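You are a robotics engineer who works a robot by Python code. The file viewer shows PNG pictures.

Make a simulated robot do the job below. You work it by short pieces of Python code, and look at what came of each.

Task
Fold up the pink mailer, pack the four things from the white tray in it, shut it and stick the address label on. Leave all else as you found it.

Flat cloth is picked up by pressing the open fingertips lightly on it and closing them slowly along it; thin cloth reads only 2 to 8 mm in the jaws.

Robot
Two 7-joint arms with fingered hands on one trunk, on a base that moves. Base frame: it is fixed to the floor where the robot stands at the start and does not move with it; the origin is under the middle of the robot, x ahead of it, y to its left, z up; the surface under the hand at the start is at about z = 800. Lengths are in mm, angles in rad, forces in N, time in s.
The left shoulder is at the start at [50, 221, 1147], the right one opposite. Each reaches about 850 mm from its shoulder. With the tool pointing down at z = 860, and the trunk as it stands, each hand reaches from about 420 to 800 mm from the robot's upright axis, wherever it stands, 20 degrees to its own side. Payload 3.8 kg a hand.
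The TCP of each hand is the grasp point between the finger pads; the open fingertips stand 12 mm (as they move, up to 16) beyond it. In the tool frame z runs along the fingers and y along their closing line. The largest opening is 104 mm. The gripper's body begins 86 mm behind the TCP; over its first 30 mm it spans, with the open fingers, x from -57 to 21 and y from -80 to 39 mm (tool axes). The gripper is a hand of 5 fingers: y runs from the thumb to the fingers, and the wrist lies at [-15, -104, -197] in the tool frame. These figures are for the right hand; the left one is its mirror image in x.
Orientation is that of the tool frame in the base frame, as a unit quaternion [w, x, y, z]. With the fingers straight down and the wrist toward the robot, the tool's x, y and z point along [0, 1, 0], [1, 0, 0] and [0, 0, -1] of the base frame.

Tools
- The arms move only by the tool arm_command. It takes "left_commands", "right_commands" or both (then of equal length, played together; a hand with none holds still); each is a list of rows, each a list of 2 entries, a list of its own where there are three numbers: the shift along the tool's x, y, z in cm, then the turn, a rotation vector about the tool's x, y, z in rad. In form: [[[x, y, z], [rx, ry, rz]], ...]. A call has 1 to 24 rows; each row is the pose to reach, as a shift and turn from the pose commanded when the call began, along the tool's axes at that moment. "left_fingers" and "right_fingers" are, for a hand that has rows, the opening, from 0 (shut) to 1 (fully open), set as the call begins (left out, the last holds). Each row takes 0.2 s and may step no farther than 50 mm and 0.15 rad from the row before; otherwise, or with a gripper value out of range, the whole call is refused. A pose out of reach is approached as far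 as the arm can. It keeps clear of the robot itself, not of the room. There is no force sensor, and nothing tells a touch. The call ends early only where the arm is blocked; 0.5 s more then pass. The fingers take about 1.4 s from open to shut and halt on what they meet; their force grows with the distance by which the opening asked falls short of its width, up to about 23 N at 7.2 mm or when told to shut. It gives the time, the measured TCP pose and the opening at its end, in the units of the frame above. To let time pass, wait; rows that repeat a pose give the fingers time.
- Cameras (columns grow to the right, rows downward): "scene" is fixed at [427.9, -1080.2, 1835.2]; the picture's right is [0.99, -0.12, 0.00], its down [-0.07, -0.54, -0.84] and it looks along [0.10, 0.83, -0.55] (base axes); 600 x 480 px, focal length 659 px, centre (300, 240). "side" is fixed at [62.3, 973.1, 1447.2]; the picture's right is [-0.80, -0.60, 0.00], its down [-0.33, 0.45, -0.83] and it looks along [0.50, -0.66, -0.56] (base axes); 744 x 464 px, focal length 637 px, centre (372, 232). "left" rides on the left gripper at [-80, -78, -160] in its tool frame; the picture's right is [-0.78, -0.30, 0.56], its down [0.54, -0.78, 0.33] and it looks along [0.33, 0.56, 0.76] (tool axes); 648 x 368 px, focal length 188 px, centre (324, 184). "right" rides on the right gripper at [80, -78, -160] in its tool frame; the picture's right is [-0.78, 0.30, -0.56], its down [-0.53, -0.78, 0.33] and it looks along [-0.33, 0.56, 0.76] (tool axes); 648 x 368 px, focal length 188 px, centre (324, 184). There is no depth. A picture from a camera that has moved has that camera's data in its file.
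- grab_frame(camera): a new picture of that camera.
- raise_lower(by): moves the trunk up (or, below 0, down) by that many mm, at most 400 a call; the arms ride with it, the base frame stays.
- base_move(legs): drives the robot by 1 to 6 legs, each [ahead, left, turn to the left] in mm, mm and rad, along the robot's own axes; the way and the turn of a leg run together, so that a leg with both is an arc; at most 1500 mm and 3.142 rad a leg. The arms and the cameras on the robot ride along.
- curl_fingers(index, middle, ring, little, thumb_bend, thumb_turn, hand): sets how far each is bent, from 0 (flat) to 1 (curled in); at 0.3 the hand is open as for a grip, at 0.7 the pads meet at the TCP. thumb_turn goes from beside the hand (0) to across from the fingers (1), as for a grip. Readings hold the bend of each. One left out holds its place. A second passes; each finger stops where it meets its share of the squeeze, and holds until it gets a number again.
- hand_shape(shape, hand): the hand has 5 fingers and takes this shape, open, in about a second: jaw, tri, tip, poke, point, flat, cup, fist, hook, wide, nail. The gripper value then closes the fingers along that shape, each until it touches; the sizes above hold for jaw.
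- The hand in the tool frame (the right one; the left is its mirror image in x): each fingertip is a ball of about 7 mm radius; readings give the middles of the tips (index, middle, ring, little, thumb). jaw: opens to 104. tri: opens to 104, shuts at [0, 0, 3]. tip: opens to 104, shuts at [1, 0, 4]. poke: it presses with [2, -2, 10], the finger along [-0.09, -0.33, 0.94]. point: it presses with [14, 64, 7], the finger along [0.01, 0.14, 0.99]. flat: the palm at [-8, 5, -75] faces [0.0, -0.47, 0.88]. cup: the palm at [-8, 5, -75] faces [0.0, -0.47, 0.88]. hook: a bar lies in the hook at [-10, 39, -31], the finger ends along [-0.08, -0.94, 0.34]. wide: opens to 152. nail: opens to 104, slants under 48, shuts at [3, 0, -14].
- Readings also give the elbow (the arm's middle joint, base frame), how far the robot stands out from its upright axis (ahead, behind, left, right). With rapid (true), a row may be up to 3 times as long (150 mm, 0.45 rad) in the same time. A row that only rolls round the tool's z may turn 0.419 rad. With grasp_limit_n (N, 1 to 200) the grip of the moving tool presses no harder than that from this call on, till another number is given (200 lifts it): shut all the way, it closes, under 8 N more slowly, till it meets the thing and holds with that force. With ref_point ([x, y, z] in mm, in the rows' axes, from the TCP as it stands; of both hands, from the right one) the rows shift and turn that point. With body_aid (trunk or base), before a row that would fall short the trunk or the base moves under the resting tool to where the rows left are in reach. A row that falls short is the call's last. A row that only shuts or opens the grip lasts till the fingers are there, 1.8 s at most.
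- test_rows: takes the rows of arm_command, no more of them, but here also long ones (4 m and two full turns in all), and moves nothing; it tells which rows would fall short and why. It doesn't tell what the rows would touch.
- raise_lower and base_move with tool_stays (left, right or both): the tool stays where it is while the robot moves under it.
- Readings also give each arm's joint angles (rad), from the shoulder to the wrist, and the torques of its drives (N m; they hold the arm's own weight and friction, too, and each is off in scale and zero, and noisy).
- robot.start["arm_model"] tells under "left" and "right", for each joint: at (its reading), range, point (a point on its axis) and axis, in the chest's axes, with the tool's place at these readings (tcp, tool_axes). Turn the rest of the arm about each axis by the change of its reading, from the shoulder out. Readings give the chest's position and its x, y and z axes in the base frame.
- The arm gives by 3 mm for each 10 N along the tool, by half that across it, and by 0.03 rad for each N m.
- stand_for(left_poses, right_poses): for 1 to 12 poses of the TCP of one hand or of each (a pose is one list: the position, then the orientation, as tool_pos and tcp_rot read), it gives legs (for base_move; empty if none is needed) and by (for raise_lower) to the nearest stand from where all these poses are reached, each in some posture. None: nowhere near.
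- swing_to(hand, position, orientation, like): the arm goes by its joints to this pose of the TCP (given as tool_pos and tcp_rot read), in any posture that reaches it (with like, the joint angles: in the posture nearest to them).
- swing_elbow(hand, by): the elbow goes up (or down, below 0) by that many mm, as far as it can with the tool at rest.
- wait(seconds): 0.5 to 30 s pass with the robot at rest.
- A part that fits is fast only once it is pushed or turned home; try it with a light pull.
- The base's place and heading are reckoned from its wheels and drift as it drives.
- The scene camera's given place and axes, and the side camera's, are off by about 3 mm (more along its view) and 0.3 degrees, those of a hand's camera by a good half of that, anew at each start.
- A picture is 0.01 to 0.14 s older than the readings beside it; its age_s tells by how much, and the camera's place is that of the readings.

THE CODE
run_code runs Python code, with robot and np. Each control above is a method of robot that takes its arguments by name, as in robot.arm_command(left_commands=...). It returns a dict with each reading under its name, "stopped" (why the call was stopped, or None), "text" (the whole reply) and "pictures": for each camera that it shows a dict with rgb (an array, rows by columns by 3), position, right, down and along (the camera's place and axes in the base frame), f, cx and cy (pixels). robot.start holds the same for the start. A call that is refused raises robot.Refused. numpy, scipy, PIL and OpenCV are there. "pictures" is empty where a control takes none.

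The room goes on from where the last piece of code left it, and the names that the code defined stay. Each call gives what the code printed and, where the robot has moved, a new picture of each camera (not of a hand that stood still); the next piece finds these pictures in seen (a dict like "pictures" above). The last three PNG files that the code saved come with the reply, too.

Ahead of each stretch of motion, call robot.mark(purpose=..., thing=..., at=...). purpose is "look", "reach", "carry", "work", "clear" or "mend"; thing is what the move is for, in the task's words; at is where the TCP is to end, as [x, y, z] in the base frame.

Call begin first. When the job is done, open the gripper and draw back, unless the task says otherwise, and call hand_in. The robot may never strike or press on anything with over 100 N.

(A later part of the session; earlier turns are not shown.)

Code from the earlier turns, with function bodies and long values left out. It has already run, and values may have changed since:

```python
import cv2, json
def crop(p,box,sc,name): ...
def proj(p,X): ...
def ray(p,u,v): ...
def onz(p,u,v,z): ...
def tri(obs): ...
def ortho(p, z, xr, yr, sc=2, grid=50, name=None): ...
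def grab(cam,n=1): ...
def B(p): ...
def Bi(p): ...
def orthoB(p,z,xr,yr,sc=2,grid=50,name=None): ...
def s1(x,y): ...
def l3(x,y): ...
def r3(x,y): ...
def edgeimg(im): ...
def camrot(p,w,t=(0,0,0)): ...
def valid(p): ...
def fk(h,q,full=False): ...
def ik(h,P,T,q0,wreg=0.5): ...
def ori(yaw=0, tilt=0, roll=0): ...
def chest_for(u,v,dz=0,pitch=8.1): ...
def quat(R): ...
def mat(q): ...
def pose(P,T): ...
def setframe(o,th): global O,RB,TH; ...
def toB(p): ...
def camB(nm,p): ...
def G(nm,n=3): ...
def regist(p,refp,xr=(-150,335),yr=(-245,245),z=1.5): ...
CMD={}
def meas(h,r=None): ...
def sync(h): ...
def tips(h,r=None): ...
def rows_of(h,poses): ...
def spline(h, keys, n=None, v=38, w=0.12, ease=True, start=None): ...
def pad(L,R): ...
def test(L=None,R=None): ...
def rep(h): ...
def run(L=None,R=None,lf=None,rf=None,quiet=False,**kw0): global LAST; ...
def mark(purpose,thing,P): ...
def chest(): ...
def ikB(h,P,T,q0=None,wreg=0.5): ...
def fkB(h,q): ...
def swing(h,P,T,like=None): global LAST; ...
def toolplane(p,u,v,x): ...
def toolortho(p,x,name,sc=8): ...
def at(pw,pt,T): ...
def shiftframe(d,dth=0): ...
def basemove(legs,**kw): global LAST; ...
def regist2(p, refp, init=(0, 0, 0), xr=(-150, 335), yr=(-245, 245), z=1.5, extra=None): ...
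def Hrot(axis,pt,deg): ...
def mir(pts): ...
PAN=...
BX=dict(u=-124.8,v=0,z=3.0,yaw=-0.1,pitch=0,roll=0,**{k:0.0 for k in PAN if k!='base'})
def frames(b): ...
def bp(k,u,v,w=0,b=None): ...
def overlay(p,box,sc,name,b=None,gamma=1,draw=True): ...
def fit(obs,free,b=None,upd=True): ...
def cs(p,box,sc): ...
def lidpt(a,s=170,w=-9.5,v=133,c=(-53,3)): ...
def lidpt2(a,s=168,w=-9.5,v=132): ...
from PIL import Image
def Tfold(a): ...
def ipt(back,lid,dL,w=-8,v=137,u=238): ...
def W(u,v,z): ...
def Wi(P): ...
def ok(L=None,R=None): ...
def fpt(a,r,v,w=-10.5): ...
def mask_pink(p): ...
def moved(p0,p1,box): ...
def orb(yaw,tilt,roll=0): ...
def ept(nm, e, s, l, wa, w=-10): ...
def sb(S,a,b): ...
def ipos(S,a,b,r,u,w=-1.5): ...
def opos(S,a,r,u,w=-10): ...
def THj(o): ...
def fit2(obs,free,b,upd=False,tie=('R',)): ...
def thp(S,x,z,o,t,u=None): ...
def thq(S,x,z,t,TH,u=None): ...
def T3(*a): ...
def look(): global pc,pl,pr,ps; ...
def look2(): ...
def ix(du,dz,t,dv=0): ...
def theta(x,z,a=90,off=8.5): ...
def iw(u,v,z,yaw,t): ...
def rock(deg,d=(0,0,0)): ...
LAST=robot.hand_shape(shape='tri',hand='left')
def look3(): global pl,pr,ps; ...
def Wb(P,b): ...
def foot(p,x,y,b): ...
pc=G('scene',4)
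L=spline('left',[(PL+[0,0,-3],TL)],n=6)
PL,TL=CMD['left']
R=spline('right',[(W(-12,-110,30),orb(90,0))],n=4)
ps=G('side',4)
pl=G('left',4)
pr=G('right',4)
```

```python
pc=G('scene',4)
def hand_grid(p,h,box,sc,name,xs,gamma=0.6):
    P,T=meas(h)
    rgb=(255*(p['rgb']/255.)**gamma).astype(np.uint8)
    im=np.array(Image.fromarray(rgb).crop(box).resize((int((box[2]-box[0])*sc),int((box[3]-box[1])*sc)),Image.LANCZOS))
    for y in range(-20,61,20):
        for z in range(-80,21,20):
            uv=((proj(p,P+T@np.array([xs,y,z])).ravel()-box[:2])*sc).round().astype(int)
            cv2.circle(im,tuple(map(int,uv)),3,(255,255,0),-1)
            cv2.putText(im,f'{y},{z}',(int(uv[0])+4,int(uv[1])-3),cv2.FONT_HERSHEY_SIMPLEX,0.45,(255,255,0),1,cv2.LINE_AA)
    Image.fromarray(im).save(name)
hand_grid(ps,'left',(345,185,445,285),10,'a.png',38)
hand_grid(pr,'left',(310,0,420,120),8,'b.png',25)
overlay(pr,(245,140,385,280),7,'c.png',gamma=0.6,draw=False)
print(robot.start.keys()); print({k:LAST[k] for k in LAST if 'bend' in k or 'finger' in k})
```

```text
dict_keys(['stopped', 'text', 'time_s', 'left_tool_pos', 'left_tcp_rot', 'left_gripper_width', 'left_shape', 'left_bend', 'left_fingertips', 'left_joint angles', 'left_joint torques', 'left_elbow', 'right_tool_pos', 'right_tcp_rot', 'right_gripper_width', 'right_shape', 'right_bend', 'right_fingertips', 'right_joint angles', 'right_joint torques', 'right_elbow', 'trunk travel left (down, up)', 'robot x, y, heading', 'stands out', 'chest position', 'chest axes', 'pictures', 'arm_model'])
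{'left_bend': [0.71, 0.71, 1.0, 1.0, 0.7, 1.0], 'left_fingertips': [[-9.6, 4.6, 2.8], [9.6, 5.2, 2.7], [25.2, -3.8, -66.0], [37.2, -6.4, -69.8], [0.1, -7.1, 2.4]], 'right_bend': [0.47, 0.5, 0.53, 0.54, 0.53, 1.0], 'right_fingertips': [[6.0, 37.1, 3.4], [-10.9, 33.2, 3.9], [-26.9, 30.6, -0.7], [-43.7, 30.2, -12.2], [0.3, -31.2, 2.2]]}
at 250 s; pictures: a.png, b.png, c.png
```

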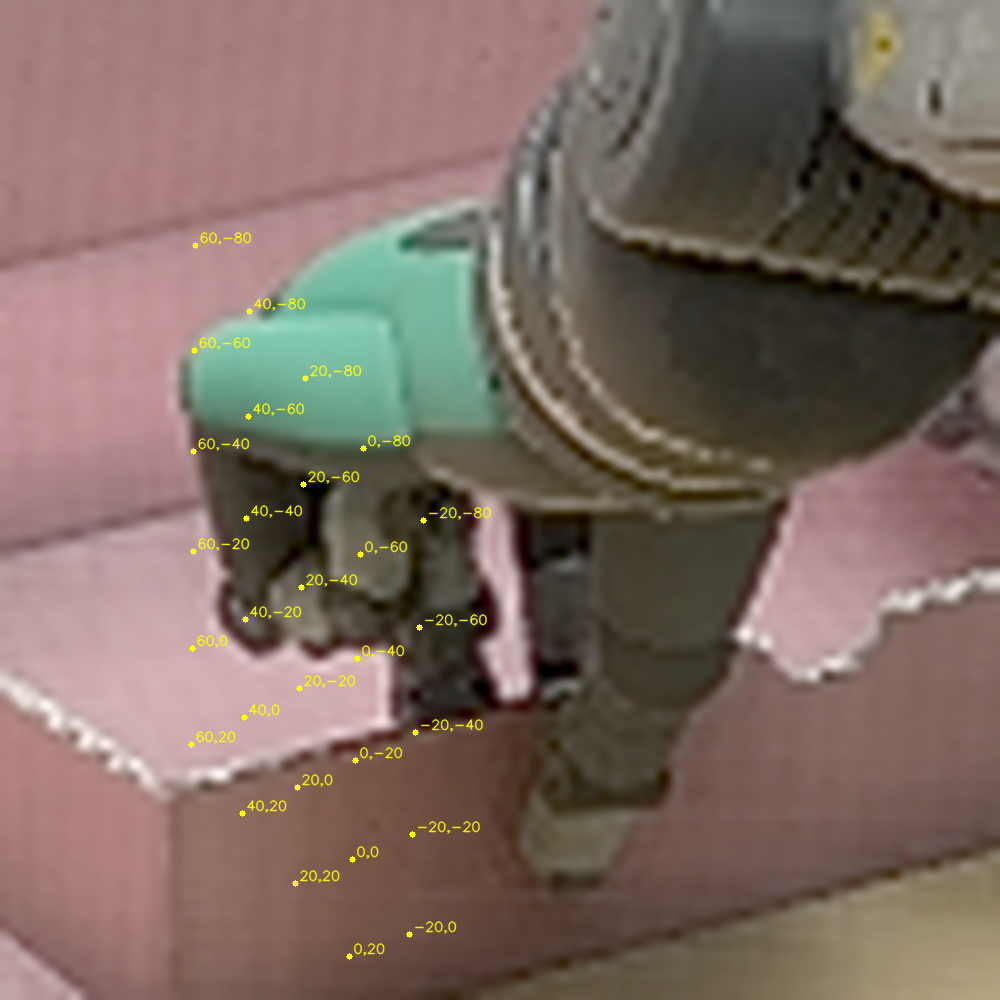

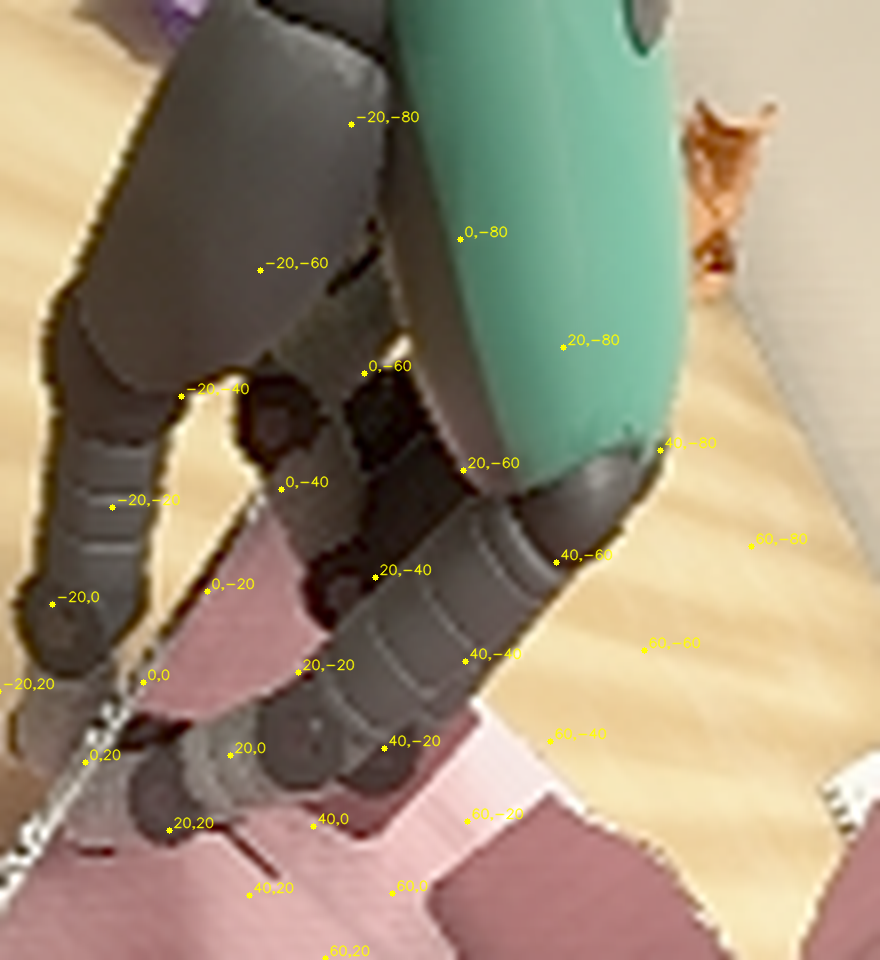

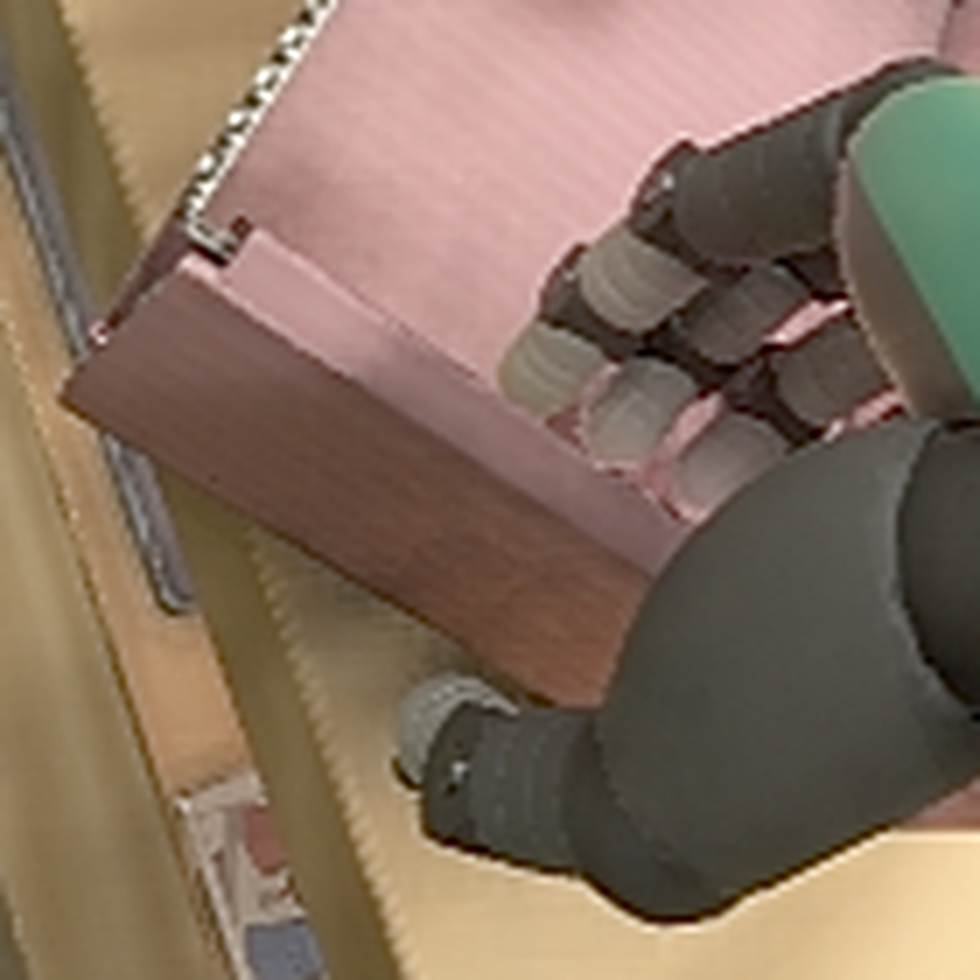

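```python
overlay(pl,(390,10,550,160),6.5,'b.png',gamma=0.6,draw=False)
overlay(ps,(400,190,510,290),9,'a.png',gamma=0.6,draw=False)
for k in ['oR','sR','iR','eFR','front','base']:
    if k in PAN: print(k,PAN[k])
print(PAN.keys())
```

```text
oR ('base', (-1, 0, 0), (0, -116, 0), [(-73, -116), (-73, -176), (73, -176), (73, -116)])
sR ('oR', (-1, 0, 0), (0, -176, 0), [(-70, -176), (-70, -182), (70, -182), (70, -176)])
iR ('sR', (-1, 0, 0), (0, -182, 0), [(-70, -182), (-66, -240), (-51, -240), (-50, -242), (-26, -242), (-25, -240), (25, -240), (26, -242), (50, -242), (51, -240), (66, -240), (70, -182)])
eFR ('front', (-1, 0, 0), (0, -113, 0), [(-75, -113), (-75, -176), (-79, -180), (-113, -180), (-126, -157), (-129, -113)])
front ('base', (0, 1, 0), (-72, 0, 0), [(-72, -113), (-72, 113), (-131, 113), (-131, 11), (-121, 0), (-131, -11), (-131, -113)])
base (None, None, None, [(-72, -116), (-72, 116), (72, 116), (72, -116)])
dict_keys(['base', 'front', 'back', 'lid', 'tuck', 'eFL', 'eBL', 'dL', 'oL', 'sL', 'iL', 'eFR', 'eBR', 'dR', 'oR', 'sR', 'iR'])
at 250 s; pictures: b.png, a.png
```

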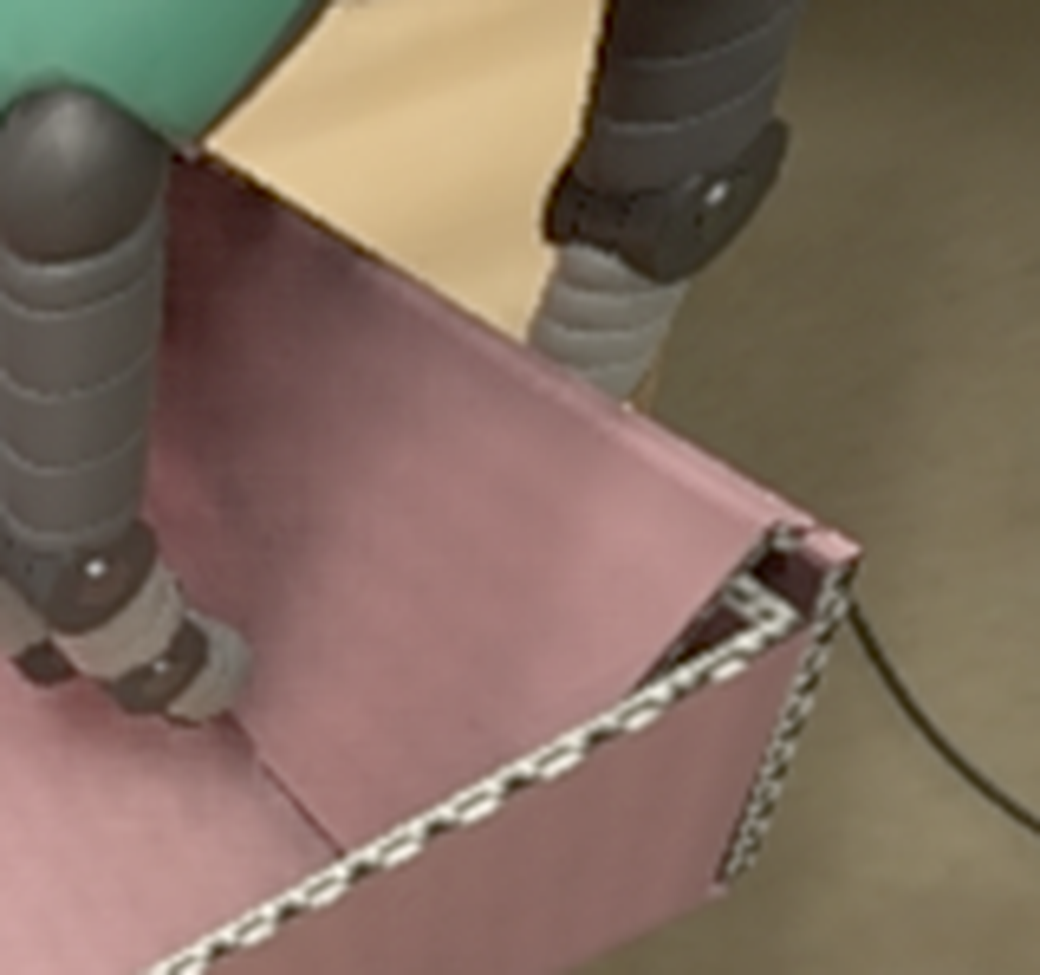

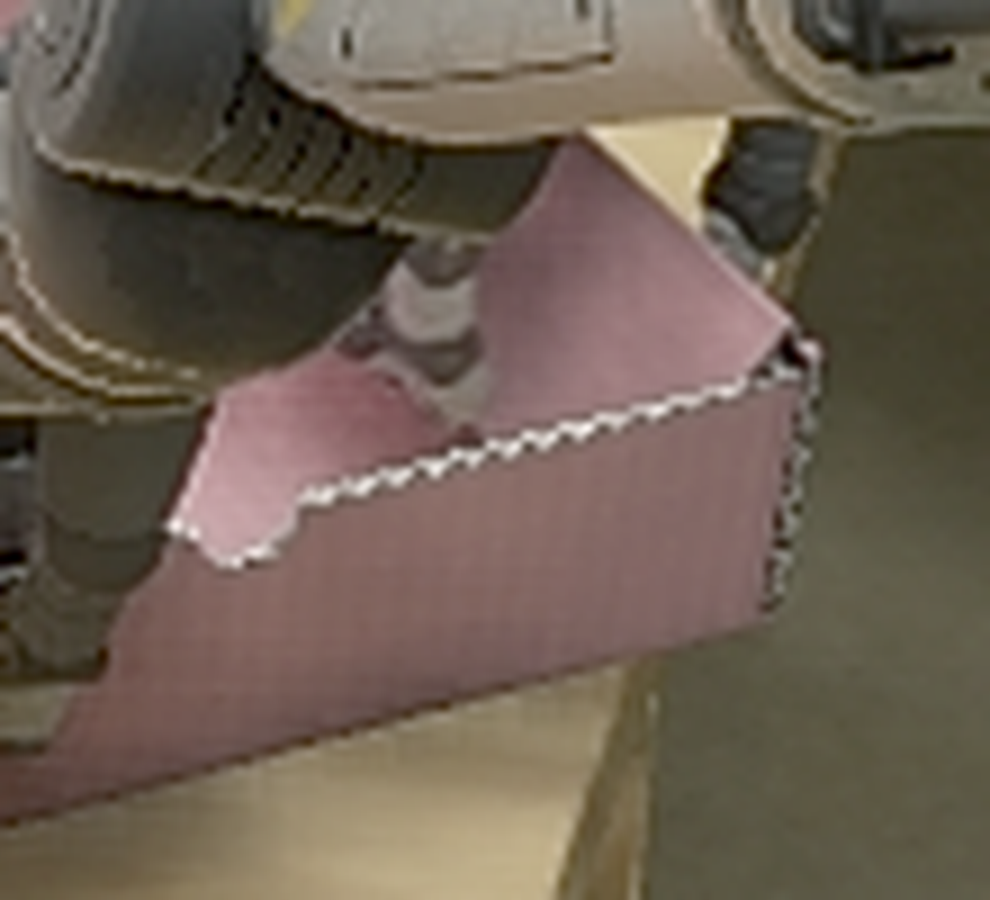

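```python
c=cs(pl,(390,10),6.5); s_=cs(ps,(400,190),9)
obs=[c(845,568,'oR',-73,-176),c(728,880,'oR',-73,-116),c(778,533,'iR',-70,-182),c(258,760,'iR',-26,-242),c(195,150,'iR',70,-182),c(795,617,'front',-131,-113),
 s_(815,352,'oR',-73,-176),s_(768,612,'oR',-73,-116),s_(790,330,'iR',-70,-182),s_(300,500,'front',-131,-11),s_(178,522,'front',-131,11)]
b0=dict(BX); b0.update(sR=70,iR=80)
b1=fit2(obs,['u','v','yaw','oR','sR','iR','front','roll'],b0,tie=())
print('theta',b1['oR']+b1['sR']+b1['iR'])
print(np.round([Wb(t,b1) for t in tips('right')],1))
overlay(pl,(390,10,550,160),6.5,'b.png',b=b1,gamma=0.6)
overlay(ps,(240,80,510,340),3.6,'a.png',b=b1)
```

```text
{'u': -53.7, 'v': -28.7, 'yaw': -50.0, 'oR': 87.9, 'sR': 184.8, 'iR': -41.0, 'front': 84.5, 'roll': 1.8} res [-1.7, -3.6, -3.2, 0.3, 3.4, 5.7, 0.1, 1.7, -6.3, -7.6, 1.5, -0.5, -0.1, 0.9, -0.6, 1.3, 1.5, 5.4, 0.1, -2.1, 1.3, -2.1]
theta 231.67734701745775
[[ -21.2  -71.3   29.9]
 [  -4.1  -74.1   29.4]
 [  12.   -75.5   34. ]
 [  28.8  -74.5   45.5]
 [ -11.2 -139.    33.1]]
at 250 s; pictures: b.png, a.png
```

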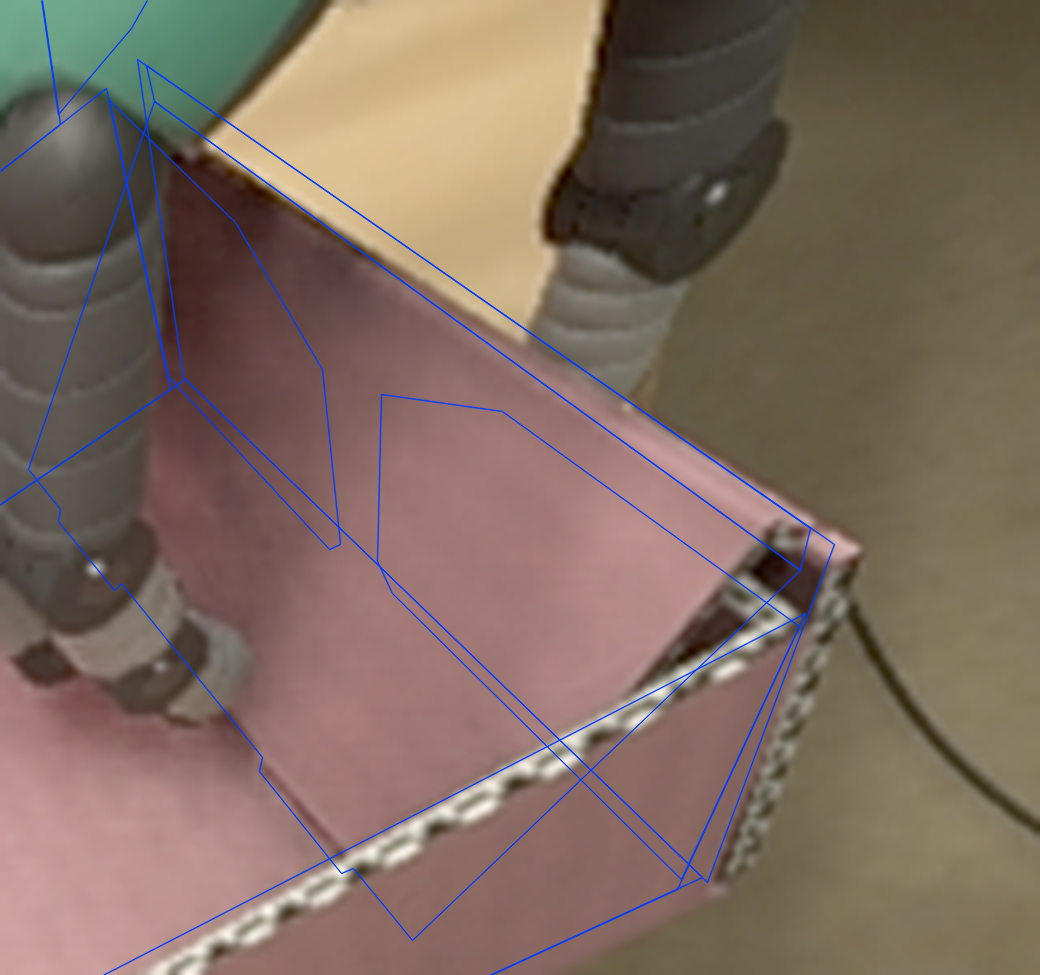

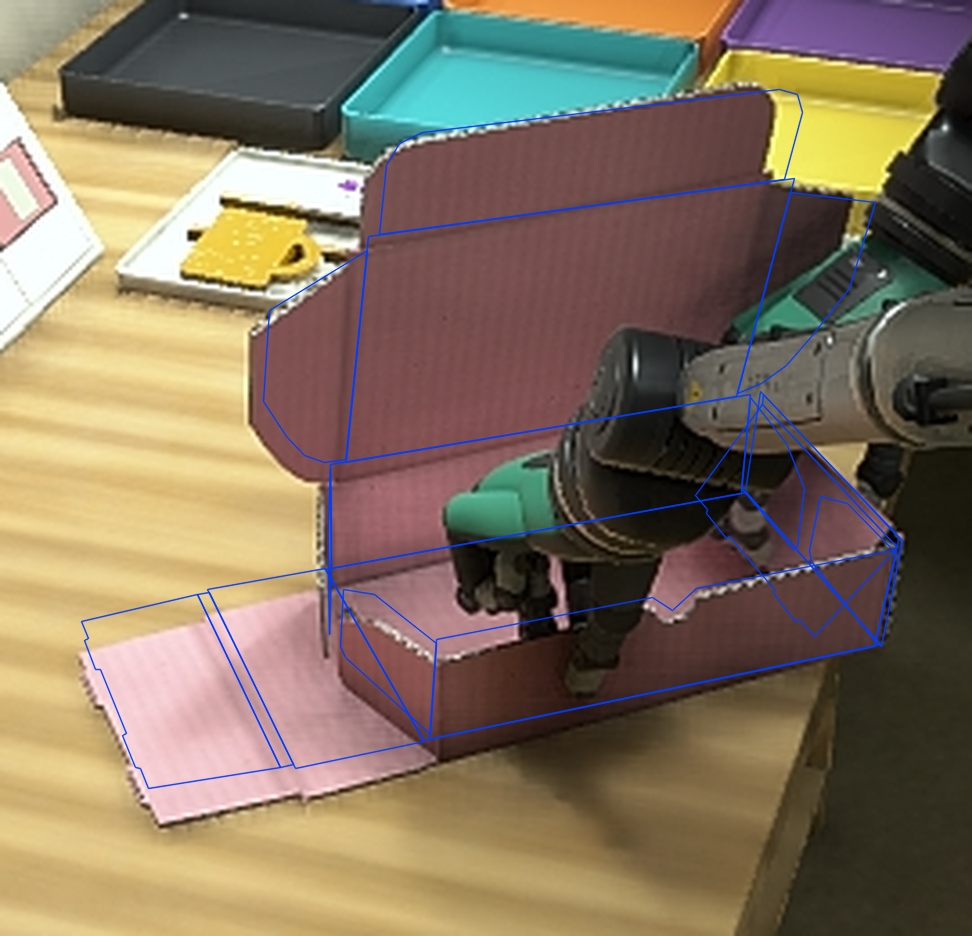

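```python
s2=cs(ps,(240,80),3.6)
obs=[c(845,568,'oR',-73,-176),c(728,880,'oR',-73,-116),c(778,533,'iR',-70,-182),c(258,760,'iR',-26,-242),c(795,617,'front',-131,-113),
 s_(815,352,'oR',-73,-176),s_(768,612,'oR',-73,-116),s_(790,330,'iR',-70,-182),s_(300,500,'front',-131,-11),s_(178,522,'front',-131,11),
 s2(440,660,'front',-131,113),s2(438,760,'front',-72,113),s2(162,824,'iL',-66,240),s2(80,656,'iL',66,240),s2(303,798,'oL',-73,176),s2(205,620,'oL',73,176),s2(328,483,'back',131,113)]
b0=dict(BX); b0.update(sR=70,iR=80)
b1=fit2(obs,['u','v','yaw','oR','sR','iR','front','back','roll'],b0,tie=())
print('theta',b1['oR']+b1['sR']+b1['iR'])
print(np.round([Wb(t,b1) for t in tips('right')],1))
overlay(pl,(390,10,550,160),6.5,'b.png',b=b1,gamma=0.6)
overlay(ps,(240,80,510,340),3.6,'a.png',b=b1)
```

```text
{'u': -56.7, 'v': -20.8, 'yaw': -48.3, 'oR': 88.3, 'sR': 39.7, 'iR': 109.7, 'front': 86.9, 'back': 88.5, 'roll': -0.2} res [-0.7, -1.5, 0.5, 1.8, -0.0, -0.1, 0.1, 0.3, 0.5, -0.8, -0.2, 0.5, 0.6, 0.9, 0.0, 0.1, 0.1, -0.4, 1.3, 0.3, -0.6, -0.2, -0.3, 0.3, -1.5, 0.5, -0.1, -0.2, 0.0, 0.0, 0.1, -1.0, -1.3, 0.9]
theta 237.73623578390226
[[ -15.5  -74.5   27.3]
 [   1.5  -77.8   26.7]
 [  17.6  -79.9   31.3]
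 [  34.4  -79.7   42.7]
 [  -7.5 -142.5   28.1]]
at 250 s; pictures: b.png, a.png
```

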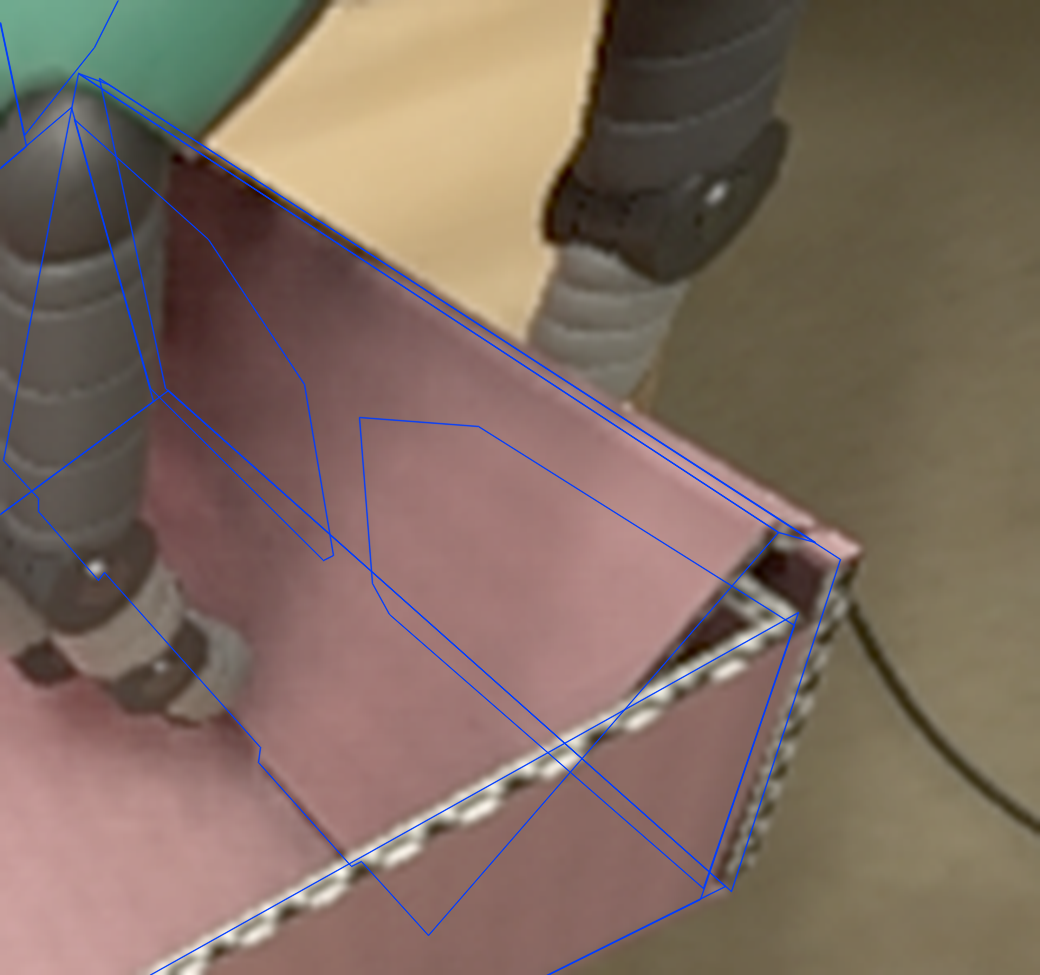

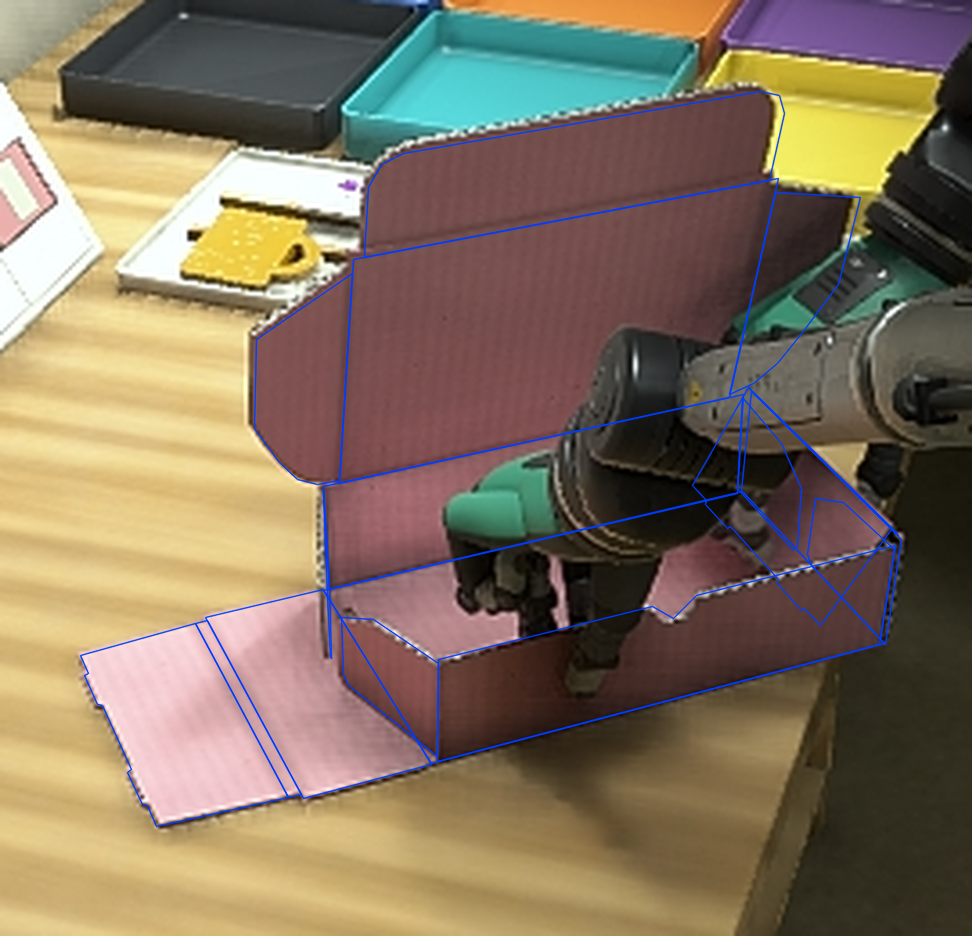

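```python
BX.update(u=b1['u'],v=b1['v'],yaw=b1['yaw'],front=87,back=88.5,oR=88.3,sR=40,iR=110)
print(Wi(CMD['right'][0]))
mark('mend','right inner wall: ring finger onto its top',W(-14,-88,42))
LAST=robot.curl_fingers(hand='right',index=0.7,middle=0.7,ring=1.0,little=1.0,thumb_bend=0.3)
print(LAST['right_bend']); print(np.round([Wi(t) for t in tips('right')],1))
R=spline('right',[(W(-14,-88,42),orb(90,0))],n=5)
if ok(None,R): run(None,R)
print(LAST['right_bend']); print(np.round([Wi(t) for t in tips('right')],1))
ps=G('side',4);pl=G('left',4);pr=G('right',4)
overlay(pl,(350,10,540,160),5.5,'b.png',gamma=0.6,draw=False)
overlay(pr,(245,120,405,280),6,'c.png',gamma=0.6,draw=False)
```

```text
[  -6.05036184 -109.88321899   30.        ]
[0.58, 0.71, 0.76, 0.78, 0.3, 1.0]
[[ -15.5  -89.7   27.1]
 [   3.1 -105.2   29.2]
 [  18.2 -112.7   44.1]
 [  27.3 -115.3   55.2]
 [   0.4 -169.6   31.5]]
EXTRA ["right joints allow a turn about the tool's z of: [2.793, -0.175]"]
right P [-132.8  -69.4   42.3] err [-1.  -0.5  0.3] rot [-0.001 -0.002  0.001] w 65.9 elbow [-341. -396.  413.]
   q [1.672, 0.716, -2.142, 1.847, 0.871, -0.504, 0.855] tau [14.97, 0.82, 9.39, 0.99, -0.1, 0.53, 0.2]
   tips tool [[7.1, 21.1, 5.3], [-11.5, 7.7, 4.2], [-26.8, -13.2, -20.4], [-33.7, -16.8, -29.7], [-5.6, -59.4, 0.8]]
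   index [-121.8  -50.1   37. ] thumb [-173.4 -113.2   41.5]
[0.58, 0.7, 0.81, 0.83, 0.33, 1.0]
[[ -21.4  -68.    37. ]
 [  -2.8  -81.4   38.1]
 [  12.5 -102.3   62.7]
 [  19.4 -105.9   72.1]
 [  -8.6 -148.5   41.5]]
at 253 s; pictures: scene, right, side, b.png, c.png
```

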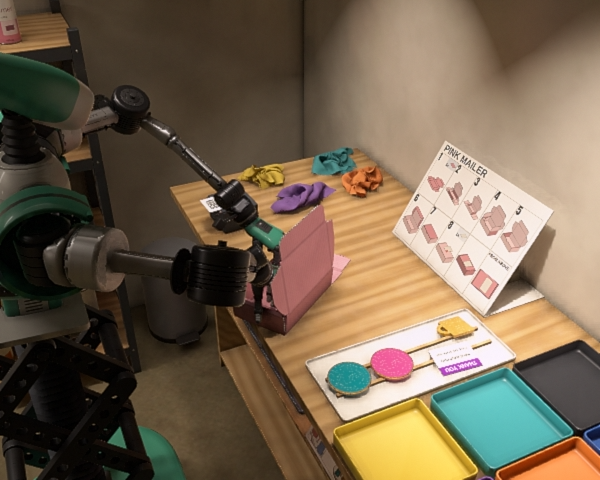

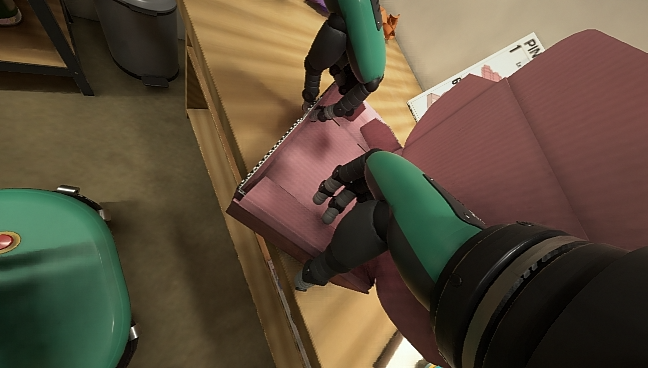

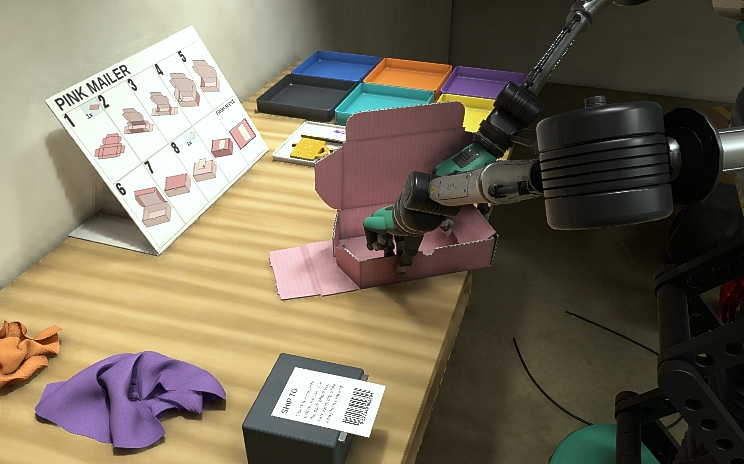

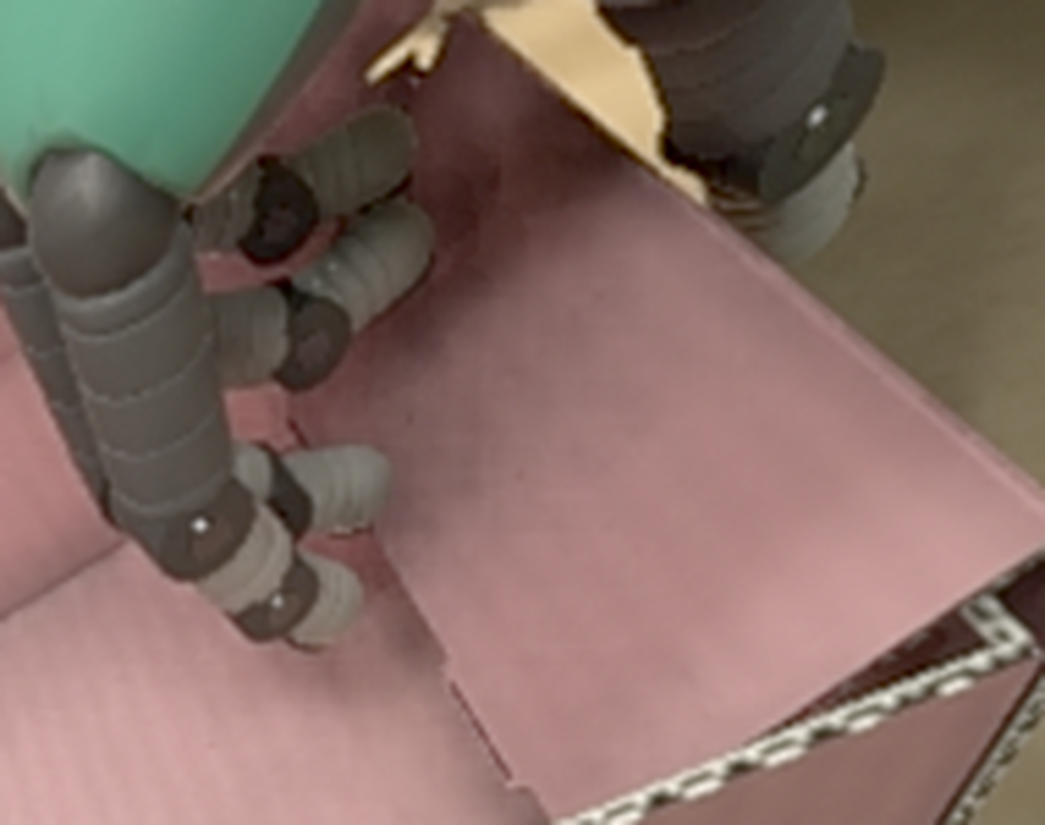

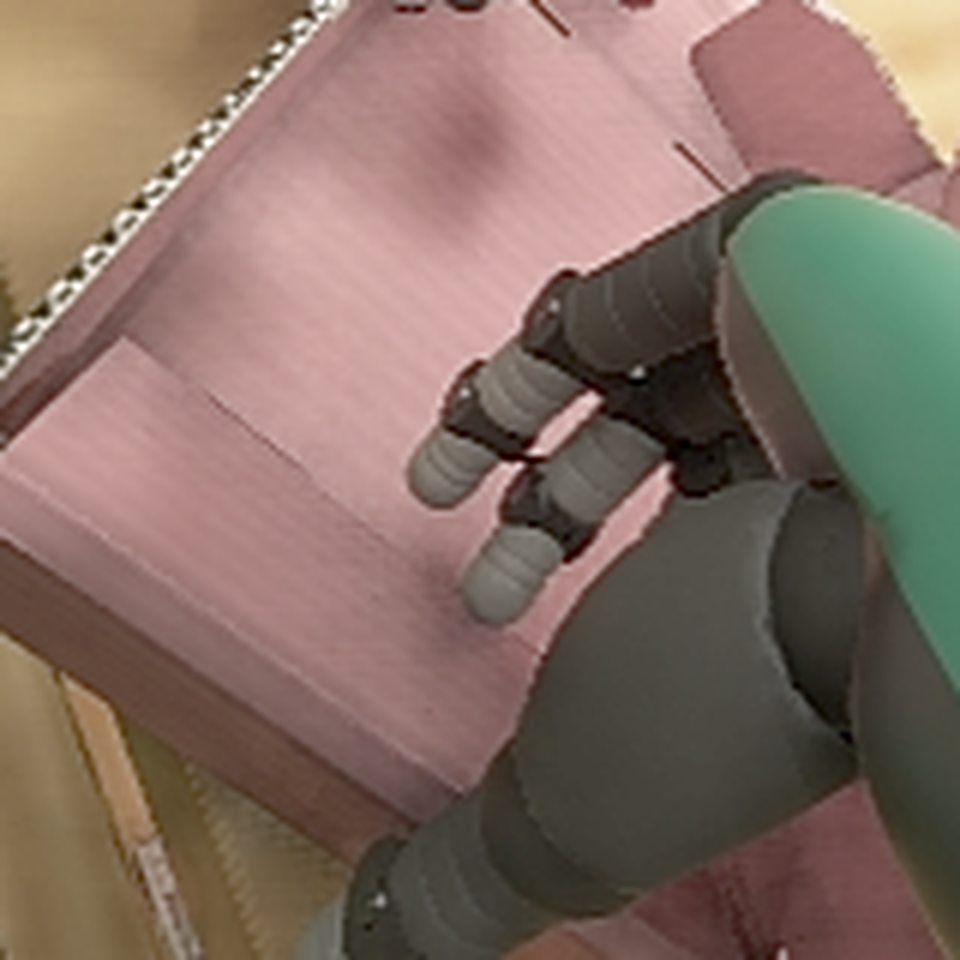

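```python
overlay(ps,(240,80,510,340),3.6,'a.png',draw=False)
overlay(pl,(400,40,580,200),5.5,'b.png',gamma=0.6,draw=False)
overlay(pr,(215,100,375,260),6,'c.png',gamma=0.6,draw=False)
rep('left'); print(LAST['left_bend'])
```

```text
left P [-71.6  65.4  36.6] err [ 0.3  0.9 -1.4] rot [-0.003  0.002 -0.009] w 0.0 elbow [-324.  364.  407.]
   q [1.658, 0.599, -2.152, 1.569, 1.271, -0.342, 0.433] tau [17.02, -0.1, 5.27, -1.07, -0.15, 0.66, 0.23]
   tips tool [[-7.0, 3.2, 2.7], [8.5, 5.3, 4.7], [25.2, -3.8, -66.0], [37.2, -6.4, -69.8], [1.4, -7.8, 3.7]]
   index [-74.3  58.1  34. ] thumb [-76.1  71.8  32.6]
[0.71, 0.71, 1.0, 1.0, 0.7, 1.0]
at 253 s; pictures: a.png, b.png, c.png
```

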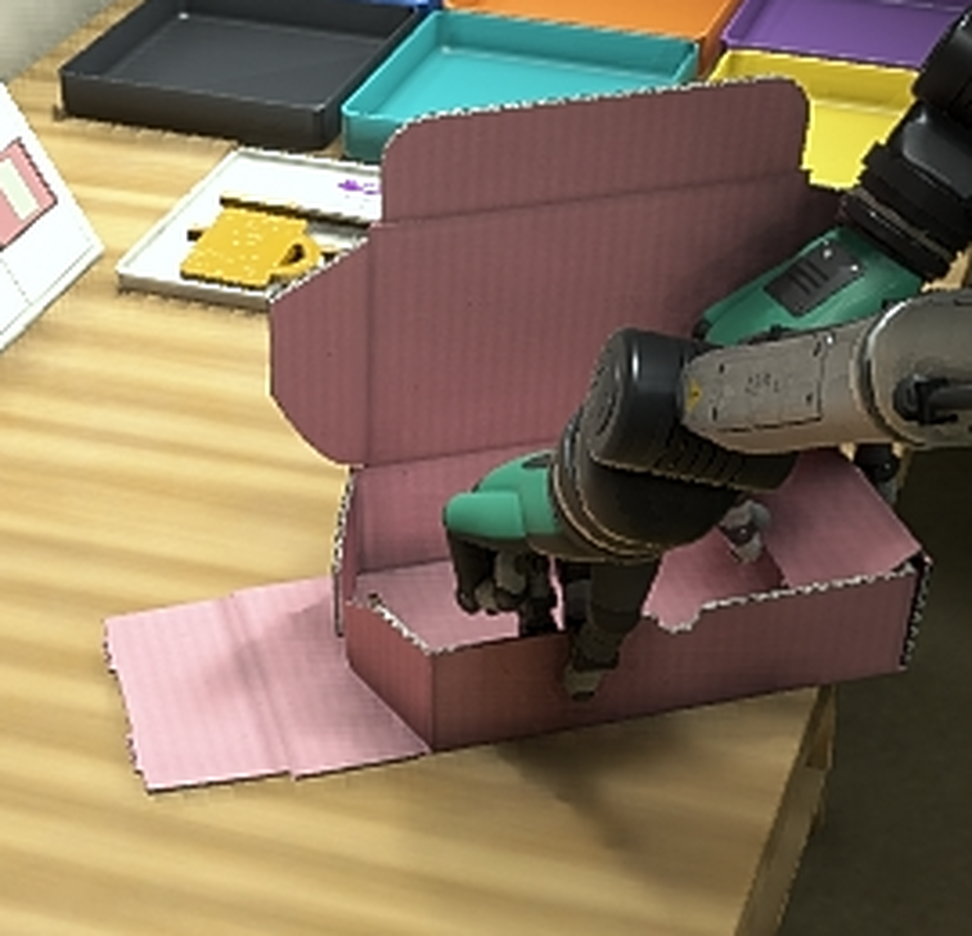

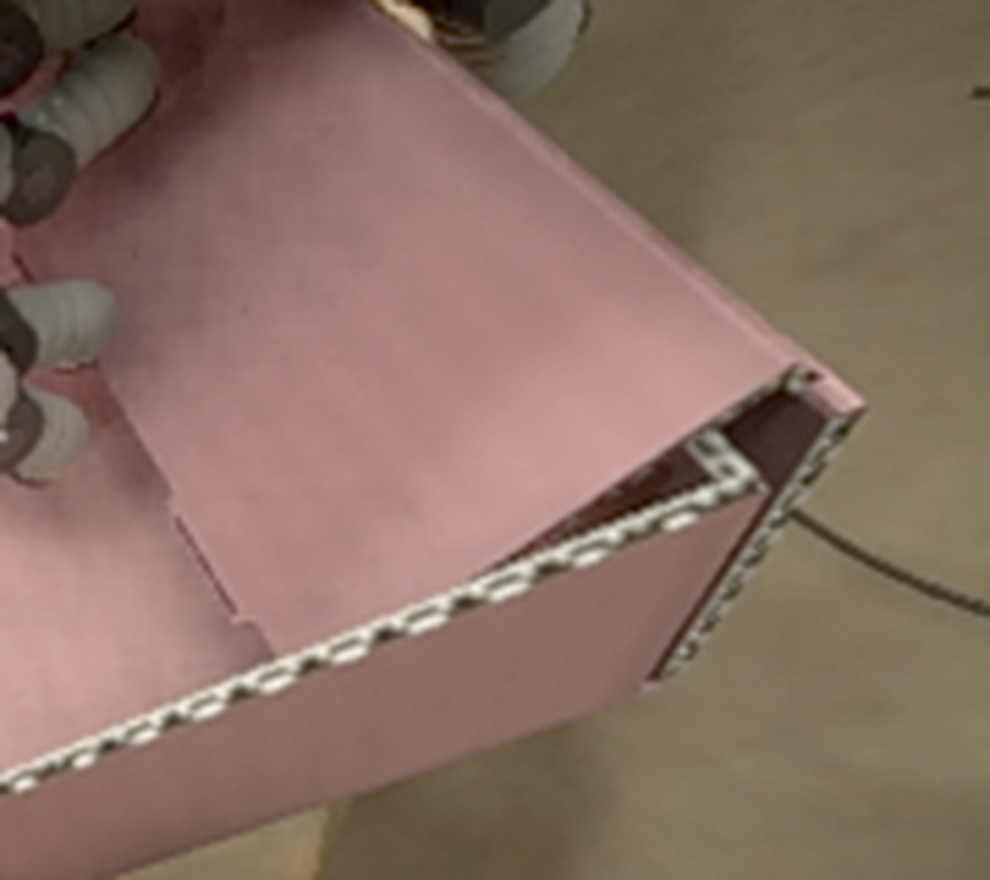

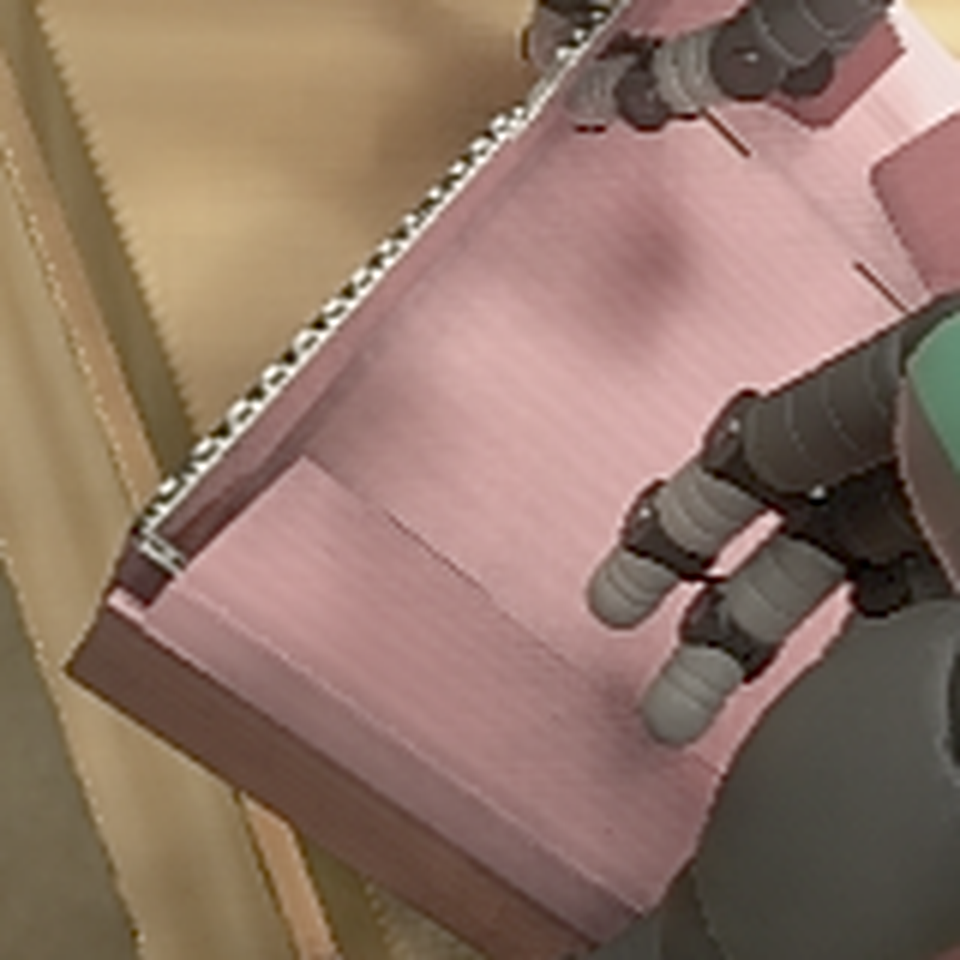

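```python
c=cs(pl,(400,40),5.5); r_=cs(pr,(215,100),6); s2=cs(ps,(240,80),3.6)
obs=[c(850,418,'oR',-73,-176),c(660,678,'oR',-73,-116),c(800,375,'iR',-70,-182),c(168,515,'iR',-26,-242),c(232,620,'iR',-50,-242),c(750,485,'front',-131,-113),
 r_(302,458,'iR',-66,-240),r_(112,597,'oR',-73,-176),r_(68,668,'oR',-73,-116),r_(143,540,'front',-131,-113),r_(175,578,'iR',-70,-182),
 s2(433,652,'front',-131,113),s2(430,750,'front',-72,113),s2(149,791,'iL',-66,240),s2(105,623,'iL',66,240),s2(296,777,'oL',-73,176),s2(232,597,'oL',73,176),s2(355,467,'back',131,113),s2(703,610,'front',-131,-11),s2(905,668,'oR',-73,-116),s2(928,562,'oR',-73,-176),s2(380,223,'lid',270,105),s2(805,170,'lid',270,-105)]
b1=fit2(obs,['u','v','yaw','oR','sR','iR','front','back','roll','pitch','lid','z'],BX,tie=())
print('theta',b1['oR']+b1['sR']+b1['iR'])
print(np.round([Wb(t,b1) for t in tips('right')],1)); print(np.round([Wb(t,b1) for t in tips('left')],1))
overlay(pl,(350,10,580,200),4.5,'b.png',b=b1,gamma=0.6)
overlay(ps,(240,80,510,340),3.6,'a.png',b=b1)
F=frames(b1)
for k,u,v in [('oR',0,-176),('iR',0,-182),('iR',0,-240)]: print(np.round(Wb((F[k]@[u,v,0,1])[:3],b1),1))
```

```text
{'u': -67.2, 'v': -21.9, 'yaw': -55.3, 'oR': 85.0, 'sR': 37.7, 'iR': 96.6, 'front': 86.5, 'back': 84.6, 'roll': -0.0, 'pitch': 0.3, 'lid': 12.3, 'z': 1.7} res [-0.8, -1.4, -0.8, 2.0, -0.6, 0.3, 0.1, -0.5, 0.4, 0.3, 0.9, -1.5, 0.7, 0.0, 0.4, -0.0, -0.3, 0.8, -0.6, -0.6, -2.1, 0.3, -0.2, -0.0, 0.4, 0.7, -0.6, 0.6, 0.1, -0.6, -0.6, 0.3, 0.4, -1.3, -0.6, 0.4, -0.0, -0.7, -0.1, 0.9, 0.4, 0.8, -2.8, 0.3, 1.1, 0.2]
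theta 219.32124469991334
[[  -7.7  -60.9   38.3]
 [  12.4  -71.9   39.4]
 [  30.2  -90.8   63.9]
 [  37.5  -93.5   73.2]
 [  14.8 -139.2   42.7]]
[[-69.7  39.8  35.7]
 [-70.2  55.4  33.8]
 [-84.3  70.  104.1]
 [-89.   81.4 107.8]
 [-81.9  46.1  34.4]]
[   0.  -121.2   62.8]
[   0.  -118.    67.8]
[  0.  -73.1  31.1]
at 253 s; pictures: b.png, a.png
```

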